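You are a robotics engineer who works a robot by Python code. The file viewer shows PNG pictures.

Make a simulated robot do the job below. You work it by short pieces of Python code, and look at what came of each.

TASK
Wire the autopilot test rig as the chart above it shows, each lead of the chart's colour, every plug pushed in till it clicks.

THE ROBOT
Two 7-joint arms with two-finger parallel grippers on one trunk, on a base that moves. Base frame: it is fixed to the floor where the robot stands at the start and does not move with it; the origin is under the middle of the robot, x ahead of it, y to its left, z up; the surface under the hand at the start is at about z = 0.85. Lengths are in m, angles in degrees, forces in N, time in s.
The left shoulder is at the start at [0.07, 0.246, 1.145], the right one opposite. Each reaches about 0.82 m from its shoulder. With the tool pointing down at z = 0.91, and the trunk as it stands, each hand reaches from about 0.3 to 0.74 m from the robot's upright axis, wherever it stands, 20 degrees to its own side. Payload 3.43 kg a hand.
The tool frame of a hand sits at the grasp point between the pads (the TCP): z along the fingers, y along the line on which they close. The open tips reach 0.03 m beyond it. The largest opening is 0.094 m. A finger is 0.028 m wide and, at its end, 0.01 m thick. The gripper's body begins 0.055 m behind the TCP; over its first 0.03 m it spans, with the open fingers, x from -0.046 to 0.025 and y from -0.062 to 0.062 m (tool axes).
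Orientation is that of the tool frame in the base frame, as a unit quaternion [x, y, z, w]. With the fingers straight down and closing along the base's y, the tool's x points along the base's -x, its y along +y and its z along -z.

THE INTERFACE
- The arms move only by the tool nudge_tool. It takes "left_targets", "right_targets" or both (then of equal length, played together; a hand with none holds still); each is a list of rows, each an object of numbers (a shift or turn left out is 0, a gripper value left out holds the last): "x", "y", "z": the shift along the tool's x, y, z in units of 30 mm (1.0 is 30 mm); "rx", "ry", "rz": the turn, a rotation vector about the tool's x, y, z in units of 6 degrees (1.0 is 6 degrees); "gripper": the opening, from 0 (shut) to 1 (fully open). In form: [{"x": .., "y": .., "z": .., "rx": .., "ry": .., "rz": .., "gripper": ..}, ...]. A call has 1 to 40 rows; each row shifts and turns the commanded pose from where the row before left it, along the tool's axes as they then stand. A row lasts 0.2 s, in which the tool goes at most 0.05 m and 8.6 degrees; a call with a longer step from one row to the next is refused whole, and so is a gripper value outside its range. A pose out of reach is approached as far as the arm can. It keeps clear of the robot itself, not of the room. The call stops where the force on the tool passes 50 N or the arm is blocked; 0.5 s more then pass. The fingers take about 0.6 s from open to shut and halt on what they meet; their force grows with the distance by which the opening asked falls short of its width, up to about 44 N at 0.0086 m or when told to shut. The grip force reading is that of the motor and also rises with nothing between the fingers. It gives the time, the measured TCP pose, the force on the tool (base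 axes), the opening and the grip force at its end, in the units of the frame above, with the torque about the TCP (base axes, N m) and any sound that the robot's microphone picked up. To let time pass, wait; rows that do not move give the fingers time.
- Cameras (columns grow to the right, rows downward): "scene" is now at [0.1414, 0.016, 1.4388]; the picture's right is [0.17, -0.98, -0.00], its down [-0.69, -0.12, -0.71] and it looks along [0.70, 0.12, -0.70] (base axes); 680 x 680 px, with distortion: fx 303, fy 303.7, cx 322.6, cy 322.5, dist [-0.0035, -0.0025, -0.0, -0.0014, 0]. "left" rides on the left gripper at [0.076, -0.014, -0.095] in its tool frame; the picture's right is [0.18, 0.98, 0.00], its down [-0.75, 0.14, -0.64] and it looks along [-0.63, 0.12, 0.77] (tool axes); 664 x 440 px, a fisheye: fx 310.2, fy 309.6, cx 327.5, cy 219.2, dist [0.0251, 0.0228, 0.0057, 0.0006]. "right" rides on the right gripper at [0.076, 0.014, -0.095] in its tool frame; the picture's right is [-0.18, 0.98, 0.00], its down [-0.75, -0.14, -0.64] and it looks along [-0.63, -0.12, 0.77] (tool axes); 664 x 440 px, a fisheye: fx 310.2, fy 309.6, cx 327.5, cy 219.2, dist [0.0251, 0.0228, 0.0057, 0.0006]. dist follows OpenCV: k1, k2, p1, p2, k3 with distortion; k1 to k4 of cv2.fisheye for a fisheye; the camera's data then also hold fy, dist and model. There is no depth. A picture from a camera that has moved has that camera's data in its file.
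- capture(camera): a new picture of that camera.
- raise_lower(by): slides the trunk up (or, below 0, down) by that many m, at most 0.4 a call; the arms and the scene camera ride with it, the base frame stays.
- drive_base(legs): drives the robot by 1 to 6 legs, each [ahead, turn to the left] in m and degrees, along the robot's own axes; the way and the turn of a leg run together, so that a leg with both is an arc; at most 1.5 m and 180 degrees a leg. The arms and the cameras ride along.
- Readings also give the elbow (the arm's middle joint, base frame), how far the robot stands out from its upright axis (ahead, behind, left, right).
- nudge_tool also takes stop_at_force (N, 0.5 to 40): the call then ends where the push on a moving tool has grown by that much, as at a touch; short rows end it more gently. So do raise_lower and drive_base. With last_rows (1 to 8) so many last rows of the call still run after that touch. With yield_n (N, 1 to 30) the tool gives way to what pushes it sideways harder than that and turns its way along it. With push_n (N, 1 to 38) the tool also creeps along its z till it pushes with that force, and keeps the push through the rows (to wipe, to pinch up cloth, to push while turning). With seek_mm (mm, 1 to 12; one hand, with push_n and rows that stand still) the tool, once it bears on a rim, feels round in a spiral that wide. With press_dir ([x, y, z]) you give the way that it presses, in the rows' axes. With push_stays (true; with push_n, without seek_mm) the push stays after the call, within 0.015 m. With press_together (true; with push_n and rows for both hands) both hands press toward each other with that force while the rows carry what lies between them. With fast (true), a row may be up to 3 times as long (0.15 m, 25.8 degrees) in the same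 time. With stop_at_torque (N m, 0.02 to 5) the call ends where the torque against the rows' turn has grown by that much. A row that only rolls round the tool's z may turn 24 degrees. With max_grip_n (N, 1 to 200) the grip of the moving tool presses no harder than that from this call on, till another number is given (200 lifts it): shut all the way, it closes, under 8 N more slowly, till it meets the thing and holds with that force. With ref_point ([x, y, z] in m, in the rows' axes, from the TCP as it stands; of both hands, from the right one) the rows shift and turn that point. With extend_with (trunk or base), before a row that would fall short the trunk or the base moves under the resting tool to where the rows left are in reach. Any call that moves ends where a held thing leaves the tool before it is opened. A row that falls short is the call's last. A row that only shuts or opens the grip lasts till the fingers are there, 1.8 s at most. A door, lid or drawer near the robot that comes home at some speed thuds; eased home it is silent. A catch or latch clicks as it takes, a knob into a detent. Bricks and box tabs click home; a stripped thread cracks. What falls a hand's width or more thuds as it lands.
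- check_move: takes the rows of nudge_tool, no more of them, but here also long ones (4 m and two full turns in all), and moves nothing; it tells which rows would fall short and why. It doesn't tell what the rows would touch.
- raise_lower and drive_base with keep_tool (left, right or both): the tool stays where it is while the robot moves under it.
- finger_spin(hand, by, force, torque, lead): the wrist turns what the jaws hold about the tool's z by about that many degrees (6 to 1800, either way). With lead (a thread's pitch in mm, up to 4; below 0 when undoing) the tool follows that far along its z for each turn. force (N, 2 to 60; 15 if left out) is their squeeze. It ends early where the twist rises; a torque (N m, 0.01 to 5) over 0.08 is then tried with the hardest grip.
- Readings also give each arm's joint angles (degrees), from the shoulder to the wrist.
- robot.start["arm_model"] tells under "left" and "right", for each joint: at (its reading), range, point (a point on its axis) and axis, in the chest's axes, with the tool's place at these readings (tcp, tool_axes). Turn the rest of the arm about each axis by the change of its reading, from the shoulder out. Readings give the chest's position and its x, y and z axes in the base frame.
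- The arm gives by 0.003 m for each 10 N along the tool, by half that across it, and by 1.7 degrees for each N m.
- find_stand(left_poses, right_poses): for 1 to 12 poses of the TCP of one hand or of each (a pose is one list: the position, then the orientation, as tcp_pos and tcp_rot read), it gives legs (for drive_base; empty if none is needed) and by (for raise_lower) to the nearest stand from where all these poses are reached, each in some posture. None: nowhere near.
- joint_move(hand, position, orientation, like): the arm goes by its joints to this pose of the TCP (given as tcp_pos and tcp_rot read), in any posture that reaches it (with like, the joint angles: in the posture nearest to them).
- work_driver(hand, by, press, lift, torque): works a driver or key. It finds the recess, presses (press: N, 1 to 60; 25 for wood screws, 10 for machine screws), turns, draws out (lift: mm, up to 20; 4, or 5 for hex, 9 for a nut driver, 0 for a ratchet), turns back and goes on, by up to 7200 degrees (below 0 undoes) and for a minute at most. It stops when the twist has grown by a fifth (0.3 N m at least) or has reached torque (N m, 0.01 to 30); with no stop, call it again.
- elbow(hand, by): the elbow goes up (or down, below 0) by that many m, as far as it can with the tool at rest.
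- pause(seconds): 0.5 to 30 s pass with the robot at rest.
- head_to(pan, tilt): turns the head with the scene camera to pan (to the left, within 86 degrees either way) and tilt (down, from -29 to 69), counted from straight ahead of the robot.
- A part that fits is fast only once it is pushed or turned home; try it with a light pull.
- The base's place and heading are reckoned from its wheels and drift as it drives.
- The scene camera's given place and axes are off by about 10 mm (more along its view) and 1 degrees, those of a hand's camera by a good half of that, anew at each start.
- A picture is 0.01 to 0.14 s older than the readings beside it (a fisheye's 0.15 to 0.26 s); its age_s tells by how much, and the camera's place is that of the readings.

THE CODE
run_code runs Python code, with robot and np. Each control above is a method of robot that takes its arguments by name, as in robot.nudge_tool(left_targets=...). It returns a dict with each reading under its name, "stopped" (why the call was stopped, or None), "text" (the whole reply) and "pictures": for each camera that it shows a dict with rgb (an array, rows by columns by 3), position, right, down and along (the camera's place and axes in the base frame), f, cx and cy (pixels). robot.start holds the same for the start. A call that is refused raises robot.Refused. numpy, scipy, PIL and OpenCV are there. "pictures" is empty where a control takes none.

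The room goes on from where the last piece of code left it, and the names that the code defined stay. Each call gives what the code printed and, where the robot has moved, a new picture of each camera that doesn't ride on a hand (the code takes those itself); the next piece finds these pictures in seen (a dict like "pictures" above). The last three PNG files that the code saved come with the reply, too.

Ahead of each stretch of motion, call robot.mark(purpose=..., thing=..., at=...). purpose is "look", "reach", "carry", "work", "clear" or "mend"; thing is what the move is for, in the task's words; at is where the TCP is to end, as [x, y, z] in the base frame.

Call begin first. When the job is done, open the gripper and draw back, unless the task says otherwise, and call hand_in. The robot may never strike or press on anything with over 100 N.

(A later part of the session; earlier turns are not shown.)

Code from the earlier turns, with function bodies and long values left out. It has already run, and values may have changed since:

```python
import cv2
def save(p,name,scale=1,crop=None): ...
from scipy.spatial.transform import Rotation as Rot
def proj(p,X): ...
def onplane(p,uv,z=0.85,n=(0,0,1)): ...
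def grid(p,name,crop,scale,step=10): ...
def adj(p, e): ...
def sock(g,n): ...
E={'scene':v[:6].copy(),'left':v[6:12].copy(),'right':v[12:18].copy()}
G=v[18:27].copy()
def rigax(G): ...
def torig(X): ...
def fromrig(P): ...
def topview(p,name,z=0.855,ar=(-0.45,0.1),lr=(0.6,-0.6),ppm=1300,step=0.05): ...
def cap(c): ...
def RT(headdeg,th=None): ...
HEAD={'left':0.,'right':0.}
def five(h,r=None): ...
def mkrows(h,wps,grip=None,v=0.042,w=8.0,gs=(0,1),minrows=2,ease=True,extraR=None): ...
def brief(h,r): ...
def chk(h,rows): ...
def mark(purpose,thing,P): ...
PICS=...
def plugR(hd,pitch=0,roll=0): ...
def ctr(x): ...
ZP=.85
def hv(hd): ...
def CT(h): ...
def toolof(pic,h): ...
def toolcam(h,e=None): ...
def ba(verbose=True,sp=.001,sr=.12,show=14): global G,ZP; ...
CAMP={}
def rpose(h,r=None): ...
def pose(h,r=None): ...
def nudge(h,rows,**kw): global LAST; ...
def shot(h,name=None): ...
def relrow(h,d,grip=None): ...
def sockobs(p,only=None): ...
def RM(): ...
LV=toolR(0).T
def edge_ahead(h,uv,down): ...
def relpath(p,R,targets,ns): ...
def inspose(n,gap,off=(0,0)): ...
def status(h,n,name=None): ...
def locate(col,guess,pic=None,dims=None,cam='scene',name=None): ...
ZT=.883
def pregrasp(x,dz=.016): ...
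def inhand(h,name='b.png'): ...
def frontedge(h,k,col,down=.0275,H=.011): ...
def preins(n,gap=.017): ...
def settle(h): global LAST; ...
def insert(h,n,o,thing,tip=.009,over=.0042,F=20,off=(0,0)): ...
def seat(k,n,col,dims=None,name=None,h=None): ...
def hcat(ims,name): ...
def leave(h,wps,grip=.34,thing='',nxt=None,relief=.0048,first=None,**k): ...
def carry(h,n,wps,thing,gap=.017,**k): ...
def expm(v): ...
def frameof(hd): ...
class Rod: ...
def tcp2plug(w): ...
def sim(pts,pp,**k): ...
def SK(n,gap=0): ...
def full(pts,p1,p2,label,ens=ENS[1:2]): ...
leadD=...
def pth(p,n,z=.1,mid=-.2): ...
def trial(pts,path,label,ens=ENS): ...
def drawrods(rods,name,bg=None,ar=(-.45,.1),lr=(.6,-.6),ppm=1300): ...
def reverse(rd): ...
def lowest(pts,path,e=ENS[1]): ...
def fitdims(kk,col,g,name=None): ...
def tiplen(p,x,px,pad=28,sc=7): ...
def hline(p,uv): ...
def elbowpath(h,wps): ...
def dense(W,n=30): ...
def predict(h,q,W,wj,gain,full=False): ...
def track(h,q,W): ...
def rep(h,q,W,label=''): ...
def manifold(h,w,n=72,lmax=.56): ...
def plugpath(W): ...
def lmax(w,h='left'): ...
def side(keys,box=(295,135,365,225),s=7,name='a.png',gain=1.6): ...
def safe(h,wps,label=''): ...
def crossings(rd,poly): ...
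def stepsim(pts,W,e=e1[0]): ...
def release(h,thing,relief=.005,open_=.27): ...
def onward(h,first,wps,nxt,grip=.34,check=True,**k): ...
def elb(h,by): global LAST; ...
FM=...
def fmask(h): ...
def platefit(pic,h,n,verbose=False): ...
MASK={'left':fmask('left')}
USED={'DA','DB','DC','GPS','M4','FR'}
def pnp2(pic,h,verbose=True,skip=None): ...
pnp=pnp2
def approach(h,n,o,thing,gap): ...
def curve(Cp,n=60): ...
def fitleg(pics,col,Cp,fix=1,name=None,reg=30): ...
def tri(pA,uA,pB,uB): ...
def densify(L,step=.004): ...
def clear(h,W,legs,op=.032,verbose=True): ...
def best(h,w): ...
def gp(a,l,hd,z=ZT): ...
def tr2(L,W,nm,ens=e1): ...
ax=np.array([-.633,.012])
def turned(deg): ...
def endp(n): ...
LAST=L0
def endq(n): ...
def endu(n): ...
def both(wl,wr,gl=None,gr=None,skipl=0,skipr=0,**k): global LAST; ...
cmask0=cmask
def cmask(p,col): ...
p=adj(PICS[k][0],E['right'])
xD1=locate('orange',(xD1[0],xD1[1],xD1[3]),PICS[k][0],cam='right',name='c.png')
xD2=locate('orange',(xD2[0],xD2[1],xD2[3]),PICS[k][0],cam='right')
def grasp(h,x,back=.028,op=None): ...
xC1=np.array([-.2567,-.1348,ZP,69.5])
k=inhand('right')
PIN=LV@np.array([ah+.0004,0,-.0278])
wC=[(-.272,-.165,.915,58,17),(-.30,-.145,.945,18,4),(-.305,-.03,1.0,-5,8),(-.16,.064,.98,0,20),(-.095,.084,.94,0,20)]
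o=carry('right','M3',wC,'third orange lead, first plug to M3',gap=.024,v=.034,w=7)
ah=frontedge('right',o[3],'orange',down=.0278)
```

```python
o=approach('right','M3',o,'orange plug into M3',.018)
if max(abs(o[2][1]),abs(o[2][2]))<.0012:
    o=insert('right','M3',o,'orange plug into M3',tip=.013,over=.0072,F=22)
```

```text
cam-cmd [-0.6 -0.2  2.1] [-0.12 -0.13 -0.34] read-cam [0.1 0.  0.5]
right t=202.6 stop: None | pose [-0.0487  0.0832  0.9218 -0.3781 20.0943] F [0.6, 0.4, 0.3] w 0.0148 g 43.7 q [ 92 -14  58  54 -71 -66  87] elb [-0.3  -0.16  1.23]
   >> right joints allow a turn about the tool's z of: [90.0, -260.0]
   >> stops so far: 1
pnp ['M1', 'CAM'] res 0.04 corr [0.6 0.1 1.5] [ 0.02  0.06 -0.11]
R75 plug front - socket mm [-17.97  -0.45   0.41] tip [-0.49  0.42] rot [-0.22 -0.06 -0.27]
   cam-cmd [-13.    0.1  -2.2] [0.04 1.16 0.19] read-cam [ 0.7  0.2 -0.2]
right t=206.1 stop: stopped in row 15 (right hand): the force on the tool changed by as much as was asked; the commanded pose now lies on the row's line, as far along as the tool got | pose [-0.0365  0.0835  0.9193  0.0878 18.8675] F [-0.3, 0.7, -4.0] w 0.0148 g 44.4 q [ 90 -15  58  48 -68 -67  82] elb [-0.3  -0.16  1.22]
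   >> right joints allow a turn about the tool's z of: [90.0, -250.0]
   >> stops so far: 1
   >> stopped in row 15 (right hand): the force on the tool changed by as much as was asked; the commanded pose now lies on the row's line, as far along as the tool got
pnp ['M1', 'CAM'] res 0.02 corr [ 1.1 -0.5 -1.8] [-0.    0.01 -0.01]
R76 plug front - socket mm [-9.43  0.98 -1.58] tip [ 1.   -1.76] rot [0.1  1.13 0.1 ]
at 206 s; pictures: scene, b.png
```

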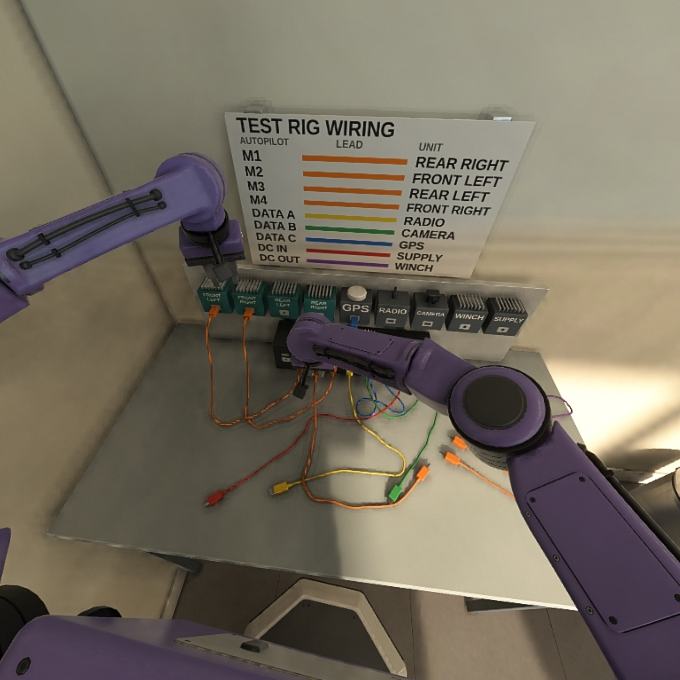

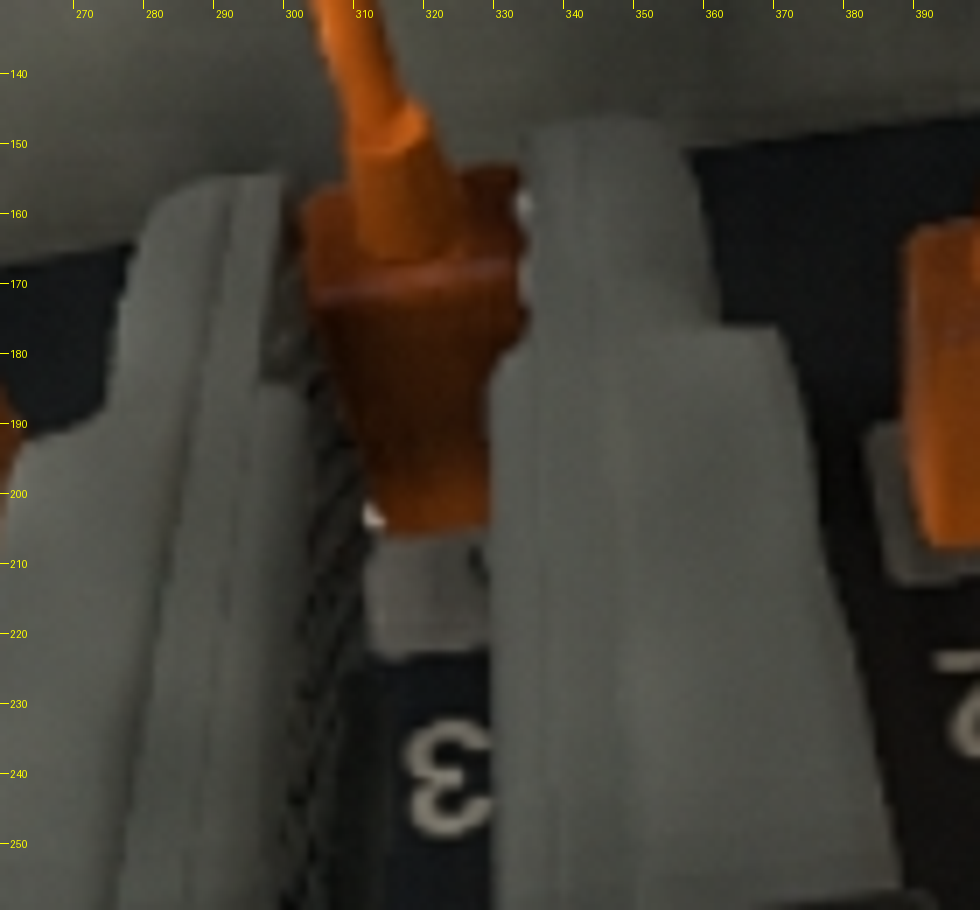

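```python
print(LAST['text'])
settle('right'); print(LAST['right_wrist_force'],LAST['right_moment'],five('right'))
k=shot('right'); p,R,pc=pnp(PICS[k][0],'right',2); o=status('right','M3')
tc=toolcam('right')
print('M3 proj',proj(pc,sock(G,'M3')),'tip',[np.round(proj(tc,PIN+LV@[L,0,0])[0],1) for L in (.009,.012,.015)])
for s in (-1,1): print('front top',np.round(proj(tc,PIN+LV@[-.0004,s*.0075,.0055]),1),'rear top',np.round(proj(tc,PIN+LV@[-.0264,s*.0075,.0055]),1),'rear bottom',np.round(proj(tc,PIN+LV@[-.0264,s*.0075,-.0055]),1))
side(['R73','R74','R75',k],box=(295,135,345,235),s=7,gain=1.5)
# pin length from the sunlit picture of another plug
pp=adj(PICS['R72'][0],E['right']); X=fromrig(xD1[:3])[0]; Rp=plugR(xD1[3],0,0)
print([ (L,np.round(proj(pp,X+Rp@[L,0,0])[0],1).tolist()) for L in (0,.009,.012,.015)]); grid(PICS['R72'][0],'b.png',(115,125,165,175),16,5)
```

```text
time: 206.1
left_tcp_pos: [0.7146, 0.352, 1.1898]
left_tcp_rot: [-0.281, 0.945, 0.05, 0.162]
left_wrist_force: [0.2, -0.8, -0.8]
left_moment: [0.01, -0.01, 0.04]
left_gripper_width: 0.0257
left_grasp_force: 0.0
left_joint angles: [112.2, 51.3, 81.8, 92.4, -58.2, -109.9, 99.3]
left_elbow: [0.3637, 0.4681, 1.3132]
right_tcp_pos: [0.7455, 0.1811, 0.9191]
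right_tcp_rot: [-0.113, 0.98, 0.021, 0.162]
right_wrist_force: [-0.3, 0.7, -4.0]
right_moment: [-0.02, 0.15, 0.02]
right_gripper_width: 0.0148
right_grasp_force: 44.4
right_joint angles: [89.7, -15.1, 58.2, 48.1, -67.8, -66.7, 81.5]
right_elbow: [0.5429, -0.1124, 1.2192]
right joints allow a turn about the tool's z of: [90.0, -250.0]
trunk travel left (down, up): [-0.818, 0.022]
robot x, y, heading: [0.1805, -0.0236, 9.2]
stands out: [0.616, 0.272, 0.525, 0.313]
chest position: [0.1807, -0.0217, 1.2386]
chest axes: [[0.9874, 0.1585, -0.0009], [-0.1585, 0.9874, -0.0002], [0.0009, 0.0003, 1.0]]
head pan, tilt: [10.0, 44.4]
stops so far: 1
stopped in row 15 (right hand): the force on the tool changed by as much as was asked; the commanded pose now lies on the row's line, as far along as the tool got
[-0.4, 1.5, -6.6] [0.0, 0.23, 0.11] [-0.0376  0.0821  0.9183  0.3086 19.3758]
M1 off [-0.01 -0.01] q 0.094 vis 1.00 [ 22.  80. -89.  -2.   9.]
DCOUT off [-2.41 -0.73] q 0.441 vis 1.00 [ 52.  65. -69.  33. -20.]
CAM off [-2.59  0.09] q 0.115 vis 1.00 [  77.   83. -132.    3.   -2.]
pnp ['M1', 'CAM'] res 0.03 corr [1.3 0.8 0.4] [-0.01  0.05 -0.13]
pnp ['M1', 'CAM'] res 0.03 corr [1.3 0.8 0.4] [-0.01  0.05 -0.13]
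R78 plug front - socket mm [-7.7  -0.22 -2.23] tip [-0.15 -2.33] rot [0.34 0.62 0.42]
M3 proj [[331.849  208.3222]] tip [array([331.6, 206.2]), array([332.4, 208.9]), array([333.2, 211.5])]
front top [[315.9 207.5]] rear top [[305.  178.7]] rear bottom [[304.5 161.2]]
front top [[343.4 203.5]] rear top [[336.5 173.8]] rear bottom [[334.7 156.3]]
[(0, [137.3, 141.3]), (0.009, [145.8, 152.5]), (0.012, [148.5, 156.1]), (0.015, [151.2, 159.6])]
at 207 s; pictures: scene, a.png, b.png
```

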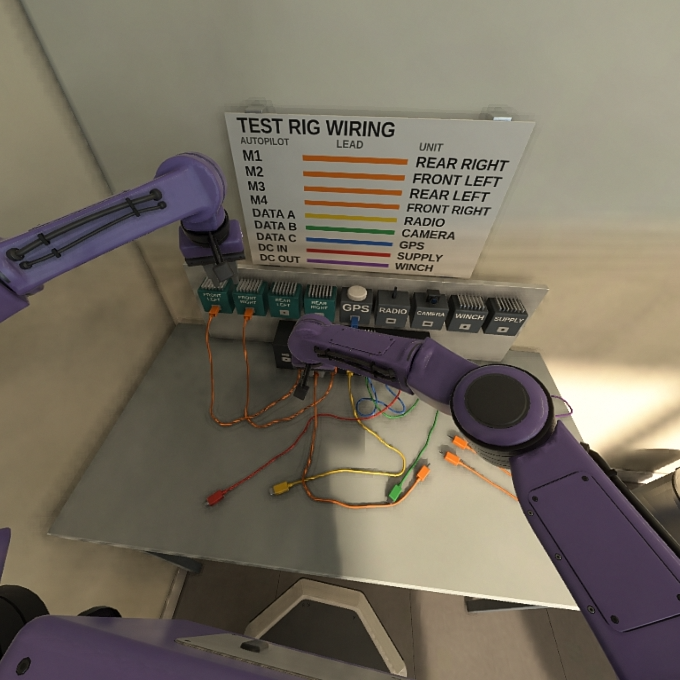

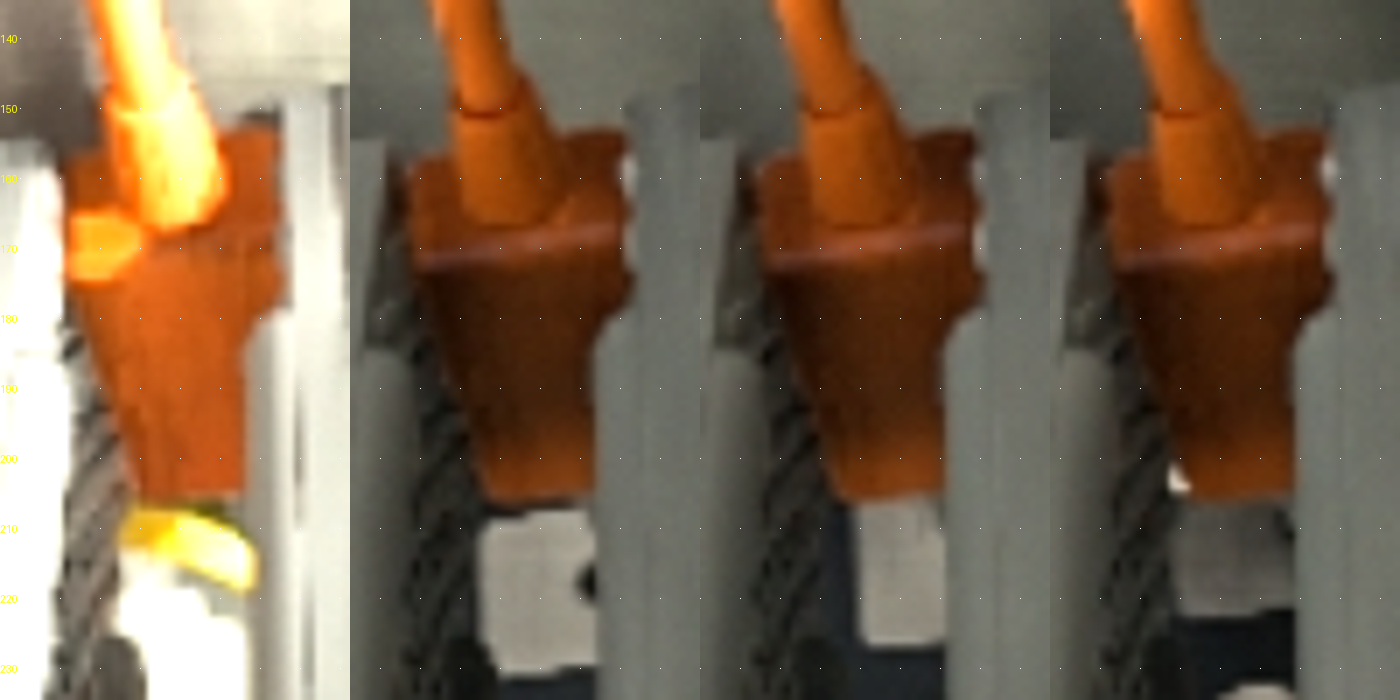

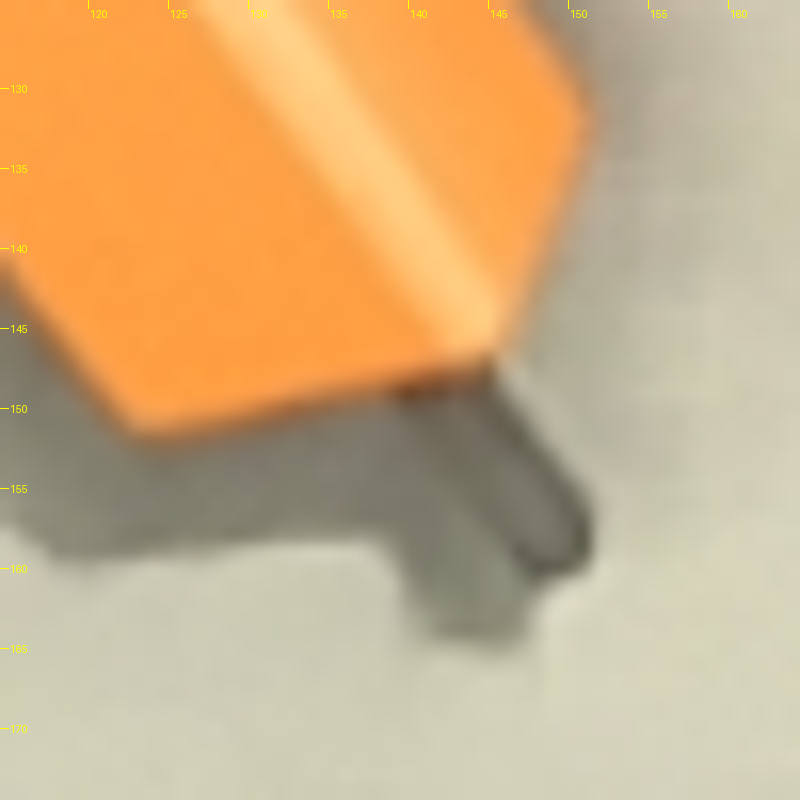

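```python
def edges(k,col,h='right'):
    pic=PICS[k][0]; m=cmask(pic,col); ur,uf=((328,331),(318,325)) if h=='right' else ((315,318),(322,329))
    c=m[:,uf[0]:uf[1]].mean(1); v=195
    while c[v]>.5 and v<235: v+=1
    vf=v-1+(c[v-1]-.5)/max(c[v-1]-c[v],1e-3)
    c=m[:,ur[0]:ur[1]].mean(1); v=165
    while c[v]>.5 and v>135: v-=1
    vr=v+1-(c[v+1]-.5)/max(c[v+1]-c[v],1e-3)
    F=edge_ahead(h,((uf[0]+uf[1]-1)/2,vf),.0278-.0055); Rr=edge_ahead(h,((ur[0]+ur[1]-1)/2,vr),.0278+.0055)
    F2=edge_ahead(h,((uf[0]+uf[1]-1)/2,vf),.0278-.0065)
    return vf,vr,F[0],Rr[0],F[0]-Rr[0],(F2[0]-F[0])/.001
for kk in PICS:
    if kk[0] in 'RL' and PICS[kk][1] in('right','left'):
        hh=PICS[kk][1]
        for col in ('orange','blue','yellow','green','red'):
            m=cmask(PICS[kk][0],col)
            if m[175:200,320:326].mean()>.9 and m[212:218,318:326].mean()<.3 and m[160:166,(328 if hh=='right' else 316)].mean()>.6:
                e=edges(kk,col,hh); print(kk,col,'vf %.1f vr %.1f front %.4f rear %.4f len %.4f slope %.2f'%e)
```

```text
R9 green vf 208.1 vr 158.3 front 0.0301 rear 0.0036 len 0.0265 slope -1.55
R10 green vf 208.0 vr 158.3 front 0.0300 rear 0.0036 len 0.0264 slope -1.55
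R11 green vf 207.8 vr 156.2 front 0.0298 rear 0.0021 len 0.0277 slope -1.55
R12 green vf 207.5 vr 157.6 front 0.0295 rear 0.0031 len 0.0264 slope -1.54
R13 green vf 207.5 vr 157.6 front 0.0295 rear 0.0031 len 0.0264 slope -1.54
R14 green vf 207.3 vr 157.6 front 0.0293 rear 0.0031 len 0.0262 slope -1.54
R15 green vf 207.7 vr 157.6 front 0.0297 rear 0.0031 len 0.0266 slope -1.55
R16 green vf 207.6 vr 157.7 front 0.0296 rear 0.0032 len 0.0264 slope -1.54
R17 green vf 207.5 vr 157.8 front 0.0295 rear 0.0032 len 0.0263 slope -1.54
R19 blue vf 206.2 vr 155.7 front 0.0282 rear 0.0017 len 0.0265 slope -1.53
R20 blue vf 206.4 vr 157.4 front 0.0285 rear 0.0029 len 0.0255 slope -1.53
R21 blue vf 206.6 vr 155.9 front 0.0286 rear 0.0019 len 0.0267 slope -1.53
R22 blue vf 206.5 vr 155.6 front 0.0286 rear 0.0016 len 0.0269 slope -1.53
R24 yellow vf 204.5 vr 153.4 front 0.0266 rear 0.0001 len 0.0265 slope -1.51
R25 yellow vf 205.2 vr 154.5 front 0.0272 rear 0.0009 len 0.0264 slope -1.52
R26 yellow vf 205.0 vr 154.5 front 0.0271 rear 0.0008 len 0.0263 slope -1.52
R27 yellow vf 205.3 vr 154.1 front 0.0274 rear 0.0006 len 0.0268 slope -1.52
R29 blue vf 207.1 vr 158.2 front 0.0291 rear 0.0035 len 0.0256 slope -1.54
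R30 blue vf 207.4 vr 158.3 front 0.0294 rear 0.0036 len 0.0258 slope -1.54
R31 blue vf 207.5 vr 158.4 front 0.0295 rear 0.0037 len 0.0258 slope -1.54
Traceback (most recent call last):
  File "code147", line 18, in <module>
    e=edges(kk,col,hh); print(kk,col,'vf %.1f vr %.1f front %.4f rear %.4f len %.4f slope %.2f'%e)
  File "code147", line 9, in edges
    F=edge_ahead(h,((uf[0]+uf[1]-1)/2,vf),.0278-.0055); Rr=edge_ahead(h,((ur[0]+ur[1]-1)/2,vr),.0278+.0055)
  File "code40", line 22, in edge_ahead
    tc=toolcam(h); r_=LV.T@ray(tc,uv)[0]; o=LV.T@tc['position']; return o+r_*((-down-o[2])/r_[2])
                           ~~~^^^^^^^
  File "code2", line 20, in ray
    uv=np.atleast_2d(np.array(uv,float)); d=np.array(p['dist'],float)
                                                     ~^^^^^^^^
KeyError: 'dist'
at 207 s; pictures: none, as the robot has not moved
```

```python
L0=dict(PICS['L45'][0])
for kk,col in (('L45','orange'),('L50','orange'),('L57','orange'),('L63','orange'),('L69','red'),('R73','orange'),('R74','orange'),('R75','orange'),('R78','orange')):
    print(kk,col,'vf %.1f vr %.1f front %.4f rear %.4f len %.4f slope %.2f'%edges(kk,col,PICS[kk][1]))
```

```text
L45 orange vf 204.6 vr 151.6 front 0.0289 rear 0.0023 len 0.0267 slope -1.56
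L50 orange vf 203.6 vr 151.5 front 0.0280 rear 0.0022 len 0.0257 slope -1.54
L57 orange vf 205.4 vr 153.5 front 0.0297 rear 0.0036 len 0.0261 slope -1.56
L63 orange vf 204.9 vr 153.5 front 0.0292 rear 0.0036 len 0.0256 slope -1.56
L69 red vf 207.5 vr 156.5 front 0.0317 rear 0.0057 len 0.0260 slope -1.59
R73 orange vf 206.8 vr 152.6 front 0.0288 rear -0.0005 len 0.0293 slope -1.53
R74 orange vf 206.6 vr 153.3 front 0.0286 rear -0.0000 len 0.0286 slope -1.53
R75 orange vf 205.7 vr 153.4 front 0.0278 rear 0.0001 len 0.0276 slope -1.52
R78 orange vf 206.3 vr 152.9 front 0.0283 rear -0.0002 len 0.0285 slope -1.53
at 207 s; pictures: none, as the robot has not moved
```

```python
PITCH=3.3; PIN=LV@np.array([.0266,0,-.0263])
def inspose(n,gap,off=(0,0)):
    a,l=rigax(G); R=RT(0,20-PITCH); return sock(G,n)-a*gap+l*off[0]+np.array([0,0,off[1]])-R@PIN,R
def preins(n,gap=.017): return tuple(torig(inspose(n,gap)[0])[0])+(0,20-PITCH)
o=status('right','M3'); p,R,d,k=o
mark('mend','orange plug in M3, set straight',preins('M3',-d[0]))
P1,R1_=inspose('M3',-d[0],off=(0,-.0007)); R1_=R1_@Rot.from_rotvec(R1_.T@(rigax(G)[1]*np.radians(.3))).as_matrix()
r=nudge('right',relpath(p,R,[(P1,R1_)],[3])+[{'x':0.}]*3); brief('right',r); print(r['right_moment']); o=status('right','M3')
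```

```text
pnp ['M1', 'CAM'] res 0.03 corr [1.3 0.8 0.4] [-0.01  0.05 -0.13]
R79 plug front - socket mm [-10.26  -0.25  -0.71] tip [-0.18 -0.81] rot [0.34 0.62 0.42]
   cam-cmd [0.6 1.  0.6] [-0.27 -0.06 -0.02] read-cam [ 1.6 -0.4 -0.5]
right t=207.8 stop: None | pose [-0.0357  0.0837  0.9201 -0.1262 16.4566] F [-4.0, -0.4, -5.5] w 0.0148 g 44.0 q [ 88 -17  60  43 -64 -70  78] elb [-0.3  -0.15  1.22]
   >> right joints allow a turn about the tool's z of: [100.0, -250.0]
   >> stops so far: 1
[-0.06, 0.25, -0.05]
pnp ['M1', 'CAM'] res 0.01 corr [0.6 0.8 0.4] [-0.01  0.04 -0.  ]
R80 plug front - socket mm [-9.83  0.14 -0.32] tip [ 0.12 -0.88] rot [-0.17  3.53 -0.1 ]
at 208 s; pictures: scene
```

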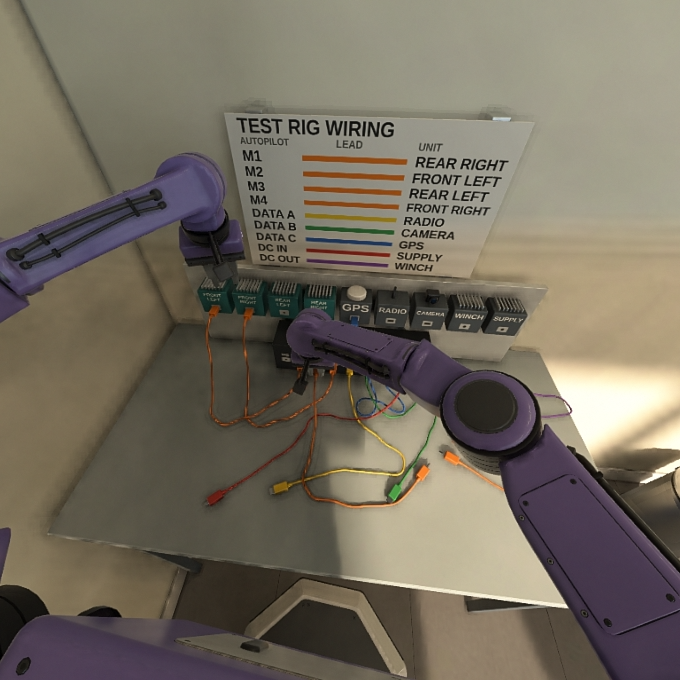

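```python
mark('work','orange plug into M3',preins('M3',0))
r=nudge('right',[relrow('right',(0,0,-.0013))]+[{'x':0.}]*3); brief('right',r); o=status('right','M3')
F_=r['right_wrist_force']
if abs(F_[2])<3:
    rows=[relrow('right',((-o[2][0]+.0062)/10,0,0))]*10+[{'x':0.},{'x':0.}]
    assert chk('right',rows)
    r=nudge('right',rows,stop_at_force=22); brief('right',r); o=status('right','M3'); grid(PICS[o[3]][0],'b.png',(260,130,400,260),7,10)
```

```text
cam-cmd [ 0.9 -1.4  2.4] [-0.03 -0.22  0.1 ] read-cam [ 0.8  0.9 -1.7]
right t=208.7 stop: None | pose [-0.0347  0.0822  0.9212 -0.0231 16.6735] F [-3.9, 0.0, -2.9] w 0.0148 g 43.8 q [ 88 -16  59  44 -65 -70  78] elb [-0.3  -0.15  1.22]
   >> right joints allow a turn about the tool's z of: [100.0, -250.0]
   >> stops so far: 1
pnp ['M1', 'CAM'] res 0.02 corr [ 1.6 -0.7  0.3] [0.05 0.1  0.05]
R81 plug front - socket mm [-9.63  0.08 -0.39] tip [ 0.08 -0.92] rot [-0.11  3.36  0.03]
   cam-cmd [-5.9  0.6  0.8] [ 0.1   0.51 -0.04] read-cam [ 0.6  0.6 -1.4]
right t=211.3 stop: None | pose [-0.0248  0.0828  0.9219 -0.0588 16.1644] F [-12.9, -3.6, -2.0] w 0.0148 g 44.2 q [ 85 -20  60  35 -63 -71  73] elb [-0.31 -0.14  1.2 ]
   >> right joints allow a turn about the tool's z of: [100.0, -240.0]
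   >> heard: snap
   >> stops so far: 1
pnp ['M1', 'CAM'] res 0.03 corr [ 1.  -0.9  0.7] [ 0.05  0.07 -0.08]
R82 plug front - socket mm [ 0.22 -0.01 -0.28] tip [-0.   -0.89] rot [-0.14  3.89  0.04]
at 211 s; pictures: scene, b.png
```

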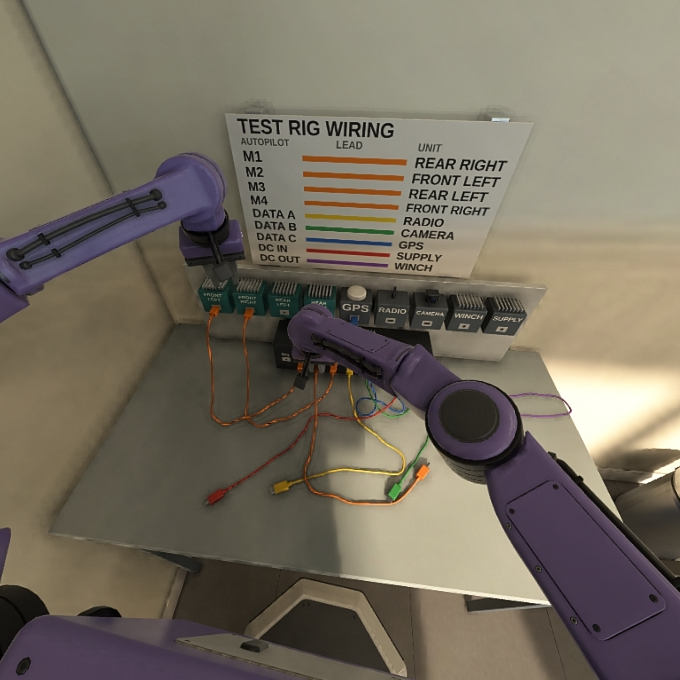

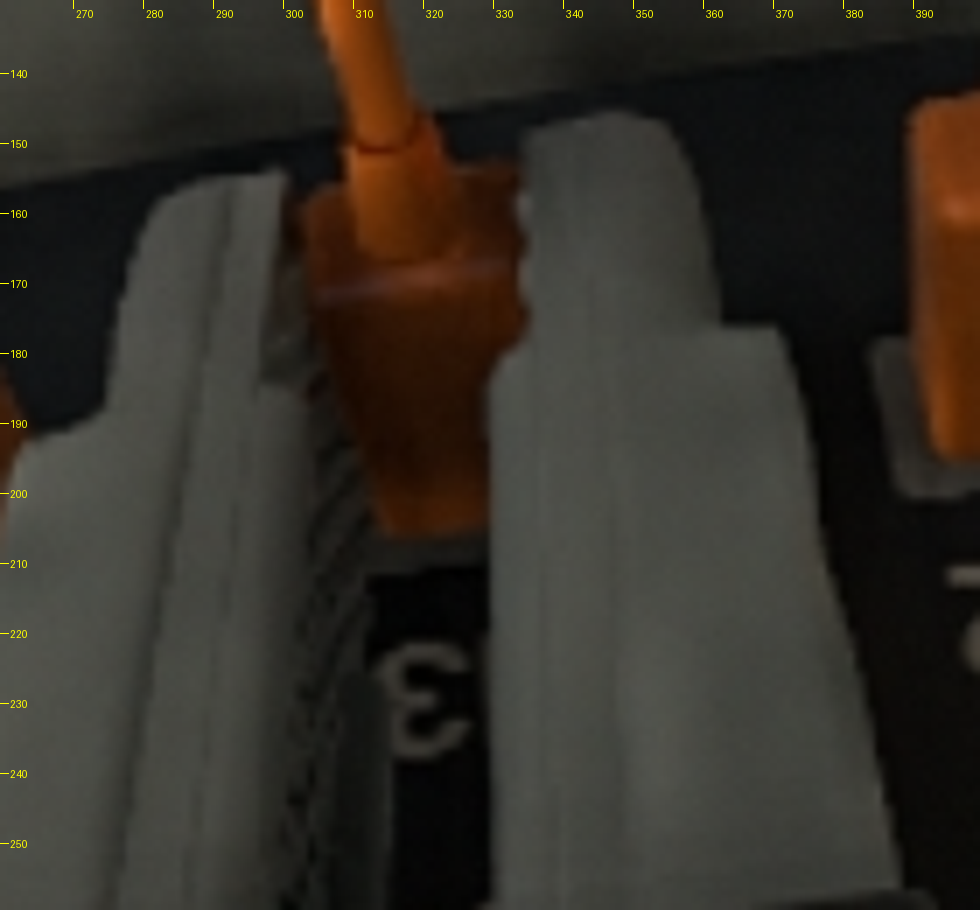

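```python
USED.add('M3'); PITCH=0.
sc=cap('scene'); topview(adj(sc,E['scene']),'a.png',ZP,(-.42,.05),(.35,-.4),2000)
xC2=locate('orange',(-.21,-.16,-35),sc,name='b.png')
print('left',best('left',gp(xC2[0],xC2[1],xC2[3])),'right',best('right',gp(xC2[0],xC2[1],xC2[3])))
```

```text
plug orange [-0.2244 -0.1759] head -42.2 err 0.25
left (25, [59, 3, 89, 91, -110, -90, 80], [-0.3, 0.22, 1.09]) right (17, [52, 43, 95, 121, -103, -117, 155], [-0.41, -0.43, 1.1])
at 211 s; pictures: a.png, b.png
```

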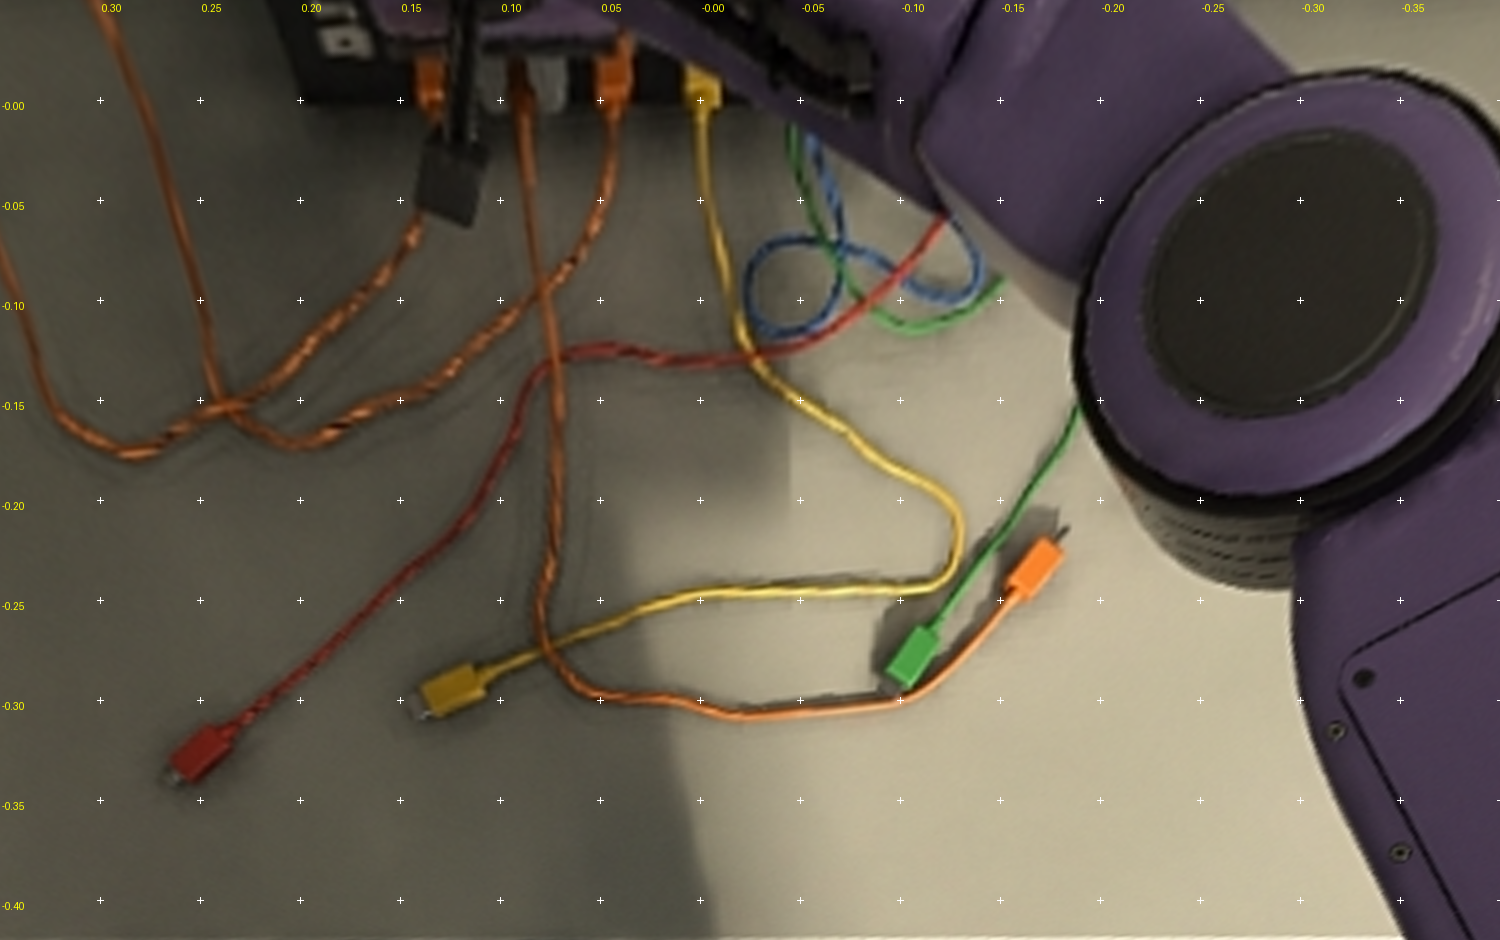

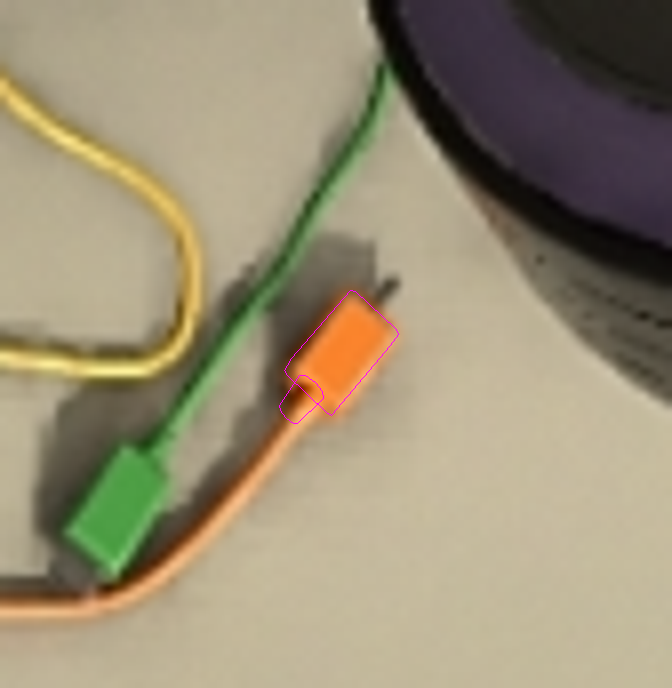

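```python
gC2=gp(xC2[0],xC2[1],xC2[3]); pgC2=pregrasp(xC2); fl=five('left'); fr=five('right')
wL=[(-.10,.17,1.16,8,20),(-.19,0,1.06,-18,20),(-.24,-.135,.95,-39,20),pgC2]
Q,el=rep('left',LAST['left_joint angles'],[tuple(fl)]+wL+[gC2],'L reach'); q1=Q[-1]
wL1=[(gC2[0]-.004,gC2[1]+.006,.93,-40,20),(-.235,-.07,1.0,-28,20),(-.195,.06,1.0,-12,20)]
Q,el=rep('left',q1,[gC2]+wL1,'L c1'); print(lmax(wL1[-1]))
W2=(-.185,.245,.965,-10,20)
for m,q,e in manifold('left',wL1[-1],36):
    if 100<q[0]<170 and q[1]>-10:
        print(np.round(q).astype(int),np.round(e,3),end=' '); Q,el=rep('left',q,[wL1[-1],W2]); v=el[-1][:2]-ax; print('      post-turn l %.3f'%(ax[1]+v[0]*np.sin(.21)+v[1]*np.cos(.21)))
firstR=(fr[0]-.022,fr[1],fr[2]+.036,0,18); WR=(-.165,-.36,1.02,50,20)
wRr=[firstR,(-.135,.03,1.04,3,20),(-.15,-.17,1.06,28,20),WR]
Q,el=rep('right',LAST['right_joint angles'],[tuple(fr)]+wRr,'R back'); gD=gp(xD1[0],xD1[1],xD1[3])
Q,el=rep('right',Q[-1],[WR,(-.2,-.26,.94,62,20),gD],'R reach'); qD=Q[-1]
```

```text
L reach margins [58 23 64 26 62 54 67] q6 [-110.  -75.] elb l max 0.452 end [  76    0   73   91 -102  -75   85] [-0.27  0.21  1.16]
L c1 margins [76 23 68 20 62 75 64] q6 [-89. -75.] elb l max 0.400 end [ 94  40  76 124 -88 -89 107] [-0.3   0.4   1.25]
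0.406
[143   2  31 124 -76 -28  98] [-0.355  0.238  1.455]  margins [ 24  25 116  12  53 136  70] q6 [-28. -17.] elb l max 0.354 end [ 146   23    3  131 -111  -17   98] [-0.37  0.35  1.44]
      post-turn l 0.402
[148  -6  27 124 -68 -19  91] [-0.376  0.2    1.466]  margins [ 18   0 120  12  79 137  76] q6 [-19.  27.] elb l max 0.201 end [143 -20 -11 131 -76  27  66] [-0.37  0.15  1.44]
      post-turn l 0.202
[108  35  62 124 -87 -76 107] [-0.295  0.383  1.303]  margins [61 58 85 12 66 88 65] q6 [-76. -70.] elb l max 0.519 end [109  74  52 131 -98 -70  78] [-0.43  0.52  1.25]
      post-turn l 0.550
[117  30  54 124 -86 -67 106] [-0.3    0.363  1.343]  margins [47 53 93 12 66 97 66] q6 [-67. -64.] elb l max 0.511 end [123  69  36 131 -98 -64  79] [-0.42  0.51  1.28]
      post-turn l 0.544
[125  24  46 124 -85 -57 105] [-0.308  0.338  1.379]  margins [ 34  47 101  12  65 107  67] q6 [-57. -54.] elb l max 0.489 end [136  60  22 131 -99 -54  81] [-0.4   0.49  1.33]
      post-turn l 0.527
[132  18  40 124 -83 -47 104] [-0.32   0.308  1.411]  margins [ 28  41 107  12  64 117  68] q6 [-47. -40.] elb l max 0.450 end [ 142   46   12  131 -100  -40   84] [-0.39  0.45  1.38]
      post-turn l 0.491
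[138  10  35 124 -80 -38 102] [-0.336  0.274  1.436]  margins [ 25  33 112  12  60 126  70] q6 [-38. -28.] elb l max 0.401 end [ 145   34    6  131 -104  -28   89] [-0.37  0.4   1.42]
      post-turn l 0.446
R back margins [51  4 86 26 92 91 72] q6 [-73. -66.] elb l max -0.137 end [114  78  57 108 -59 -73  -8] [-0.52 -0.52  1.26]
R reach margins [ 56  69  90  27  85  91 161] q6 [-73. -47.] elb l max -0.494 end [ 97  63  52 112 -79 -47 -11] [-0.45 -0.49  1.24]
at 211 s; pictures: none, as the robot has not moved
```

```python
gpl=np.array([-.285,-.098])
def near(rd,pt):
    L=densify(rd.line(),.002); d=np.linalg.norm(L[:,:2]-pt,axis=1); i=d.argmin(); return round(d[i],3),round(L[i,2]*1000)
for w in ([(-.21,-.25,.93,55,18),(-.25,-.24,1.02,25,5),(-.255,-.13,1.11,5,0),(-.24,-.01,1.12,-5,8)],
          [(-.21,-.25,.93,55,18),(-.25,-.27,1.04,28,3),(-.255,-.19,1.16,10,0),(-.24,-.03,1.19,-5,5)]):
    rep('right',qD,[gD]+w,'D c1')
    W=[gD]+w+[(-.235,.07,w[-1][2],5,8),(-.16,.155,1.02,2,18),(-.095,.168,.945,0,20),preins('M1',.024),preins('M1',0)]
    sn=stepsim(leadD[::-1],W)
    for w_,rd in sn: print(np.round(w_,2),rd.free(),near(rd,gpl))
```

```text
D c1 margins [37 39 83 14 84 76 67] q6 [-88. -47.] elb l max -0.305 end [133  16  64 113 -40 -77 105] [-0.37 -0.31  1.42]
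[-0.2  -0.25  0.88 64.36 20.  ] [-0.151 -0.247  0.005 57.     0.   ] (np.float64(0.155), 5)
[-0.21 -0.25  0.94 52.68 17.3 ] [-0.151 -0.246  0.005 57.     0.   ] (np.float64(0.158), 61)
[-0.23 -0.25  0.98 40.52 11.99] [-0.151 -0.246  0.005 57.     0.   ] (np.float64(0.152), 97)
[-0.25 -0.24  1.01 28.91  6.43] [-0.147 -0.243  0.005 57.     1.   ] (np.float64(0.145), 129)
[-0.25 -0.22  1.05 18.94  3.12] [-0.132 -0.246  0.005 35.     3.   ] (np.float64(0.13), 169)
[-0.25 -0.17  1.09 10.07  0.65] [-0.12  -0.263  0.007 -1.    17.   ] (np.float64(0.078), 210)
[-0.25 -0.11  1.11  3.03  0.49] [ -0.123  -0.279   0.009 -27.     55.   ] (np.float64(0.019), 221)
[-0.25 -0.05  1.12 -3.22  5.79] [ -0.139  -0.28    0.008 -46.     77.   ] (np.float64(0.021), 2)
[-0.24  0.01  1.12 -3.55  8.  ] [ -0.167  -0.255   0.008 -58.     81.   ] (np.float64(0.017), 1)
[-0.23  0.07  1.12  5.    8.  ] [ -0.19   -0.219   0.008 -66.     85.   ] (np.float64(0.038), 4)
[-0.21  0.11  1.09  4.21 11.18] [ -0.184  -0.211   0.008 -72.     28.   ] (np.float64(0.056), 2)
[-0.18  0.15  1.04  2.65 16.51] [ -0.182  -0.203   0.005 -73.      2.   ] (np.float64(0.061), 2)
[-0.14  0.16  1.    1.21 18.94] [ -0.182  -0.201   0.005 -73.      0.   ] (np.float64(0.062), 2)
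[-0.1   0.17  0.95  0.02 19.99] [ -0.182  -0.2     0.005 -73.      0.   ] (np.float64(0.064), 1)
[-0.05  0.17  0.92  0.   20.  ] [ -0.184  -0.196   0.005 -76.      0.   ] (np.float64(0.075), 1)
[-0.03  0.17  0.92  0.   20.  ] [ -0.186  -0.193   0.005 -80.      0.   ] (np.float64(0.082), 1)
D c1 margins [29 43 83 15 84 65 73] q6 [-99. -47.] elb l max -0.324 end [141  20  64 109 -25 -87  99] [-0.4  -0.32  1.45]
[-0.2  -0.25  0.88 64.36 20.  ] [-0.151 -0.247  0.005 57.     0.   ] (np.float64(0.155), 5)
[-0.21 -0.25  0.94 52.67 17.17] [-0.151 -0.246  0.005 57.     0.   ] (np.float64(0.159), 62)
[-0.23 -0.26  0.99 40.33  9.83] [-0.151 -0.246  0.005 57.     0.   ] (np.float64(0.164), 110)
[-0.25 -0.27  1.03 29.15  3.33] [-0.15  -0.245  0.005 58.     2.   ] (np.float64(0.169), 156)
[-0.25 -0.25  1.09 20.51  1.32] [-0.122 -0.252  0.007 29.    18.   ] (np.float64(0.157), 213)
[-0.25 -0.21  1.15 13.19  0.16] [-0.107 -0.28   0.008 -9.    85.   ] (np.float64(0.118), 267)
[-0.25 -0.16  1.17  6.33  0.34] [ -0.108  -0.287   0.007 -26.     88.   ] (np.float64(0.064), 101)
[-0.25 -0.1   1.18 -0.87  2.32] [ -0.115  -0.29    0.007 -42.     89.   ] (np.float64(0.008), 270)
[-0.24 -0.04  1.19 -4.91  4.7 ] [ -0.149  -0.256   0.007 -55.     89.   ] (np.float64(0.024), 42)
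[-0.24  0.03  1.19  0.25  6.47] [ -0.178  -0.213   0.007 -63.     89.   ] (np.float64(0.044), 27)
[-0.23  0.08  1.19  4.98  8.5 ] [ -0.196  -0.177   0.007 -69.     89.   ] (np.float64(0.055), 16)
[-0.22  0.11  1.15  4.4  11.61] [ -0.204  -0.157   0.007 -74.     89.   ] (np.float64(0.062), 3)
[-0.19  0.14  1.09  3.32 15.08] [ -0.207  -0.154   0.008 -74.    105.   ] (np.float64(0.059), 3)
[-0.16  0.15  1.03  2.14 17.76] [ -0.218  -0.154   0.006 -75.    174.   ] (np.float64(0.049), 2)
[-0.13  0.16  0.98  0.71 19.41] [ -0.219  -0.153   0.006 -76.    173.   ] (np.float64(0.051), 2)
[-0.08  0.17  0.94  0.   20.  ] [ -0.202  -0.141   0.005 -74.     -1.   ] (np.float64(0.068), 2)
[-0.03  0.17  0.92  0.   20.  ] [ -0.203  -0.141   0.005 -77.      0.   ] (np.float64(0.07), 3)
[-0.03  0.17  0.92  0.   20.  ] [ -0.204  -0.141   0.005 -78.      0.   ] (np.float64(0.071), 3)
at 211 s; pictures: none, as the robot has not moved
```

```python
def both2(rl,rr,hl=None,hr=None):
    global LAST
    n=max(len(rl),len(rr))+2; rl=list(rl)+[{'x':0.}]*(n-len(rl)); rr=list(rr)+[{'x':0.}]*(n-len(rr))
    c=robot.check_move(left_targets=rl,right_targets=rr)['text']
    if c!='every row is in reach': print(c); raise RuntimeError('reach')
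    r=robot.nudge_tool(left_targets=rl,right_targets=rr); LAST=r; CAMP.clear()
    if hl is not None: HEAD['left']=hl
    if hr is not None: HEAD['right']=hr
    brief('left',r); brief('right',r); return r
first=release('right','orange plug in M3',relief=.0055)
rr=mkrows('right',[first]+wRr[1:])
for w in rr[3:]: w['gripper']=.34
rl=[{'x':0.}]*6+mkrows('left',wL); print(len(rl),len(rr))
mark('reach','third orange lead, second plug',pgC2)
r=both2(rl,rr,pgC2[3],WR[3])
k=shot('left','a.png'); xC2=locate('orange',(xC2[0],xC2[1],xC2[3]),PICS[k][0],cam='left',name='b.png')
```

```text
cam-cmd [6.1 1.3 0.2] [-0.03 -0.79 -0.24] read-cam [ 0.4 -0.8 -1.6]
22 16
left t=217.6 stop: None | pose [ -0.2448  -0.1571   0.899  -42.3565  20.1309] F [0.3, -0.4, -1.0] w 0.0257 g 0.1 q [  79    0   74   93 -100  -76   86] elb [-0.27  0.21  1.17]
   >> left joints allow a turn about the tool's z of: [260.0, -90.0]
   >> right joints allow a turn about the tool's z of: [180.0, -160.0]
   >> stops so far: 1
right t=217.6 stop: None | pose [-0.1656 -0.3591  1.0192 49.9203 20.1516] F [-0.1, -0.2, 0.1] w 0.0321 g 0.0 q [113  79  58 109 -59 -73  -8] elb [-0.52 -0.52  1.26]
   >> left joints allow a turn about the tool's z of: [260.0, -90.0]
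   >> right joints allow a turn about the tool's z of: [180.0, -160.0]
   >> stops so far: 1
plug orange [-0.2233 -0.1739] head -39.0 err 0.15
at 218 s; pictures: scene, a.png, b.png
```

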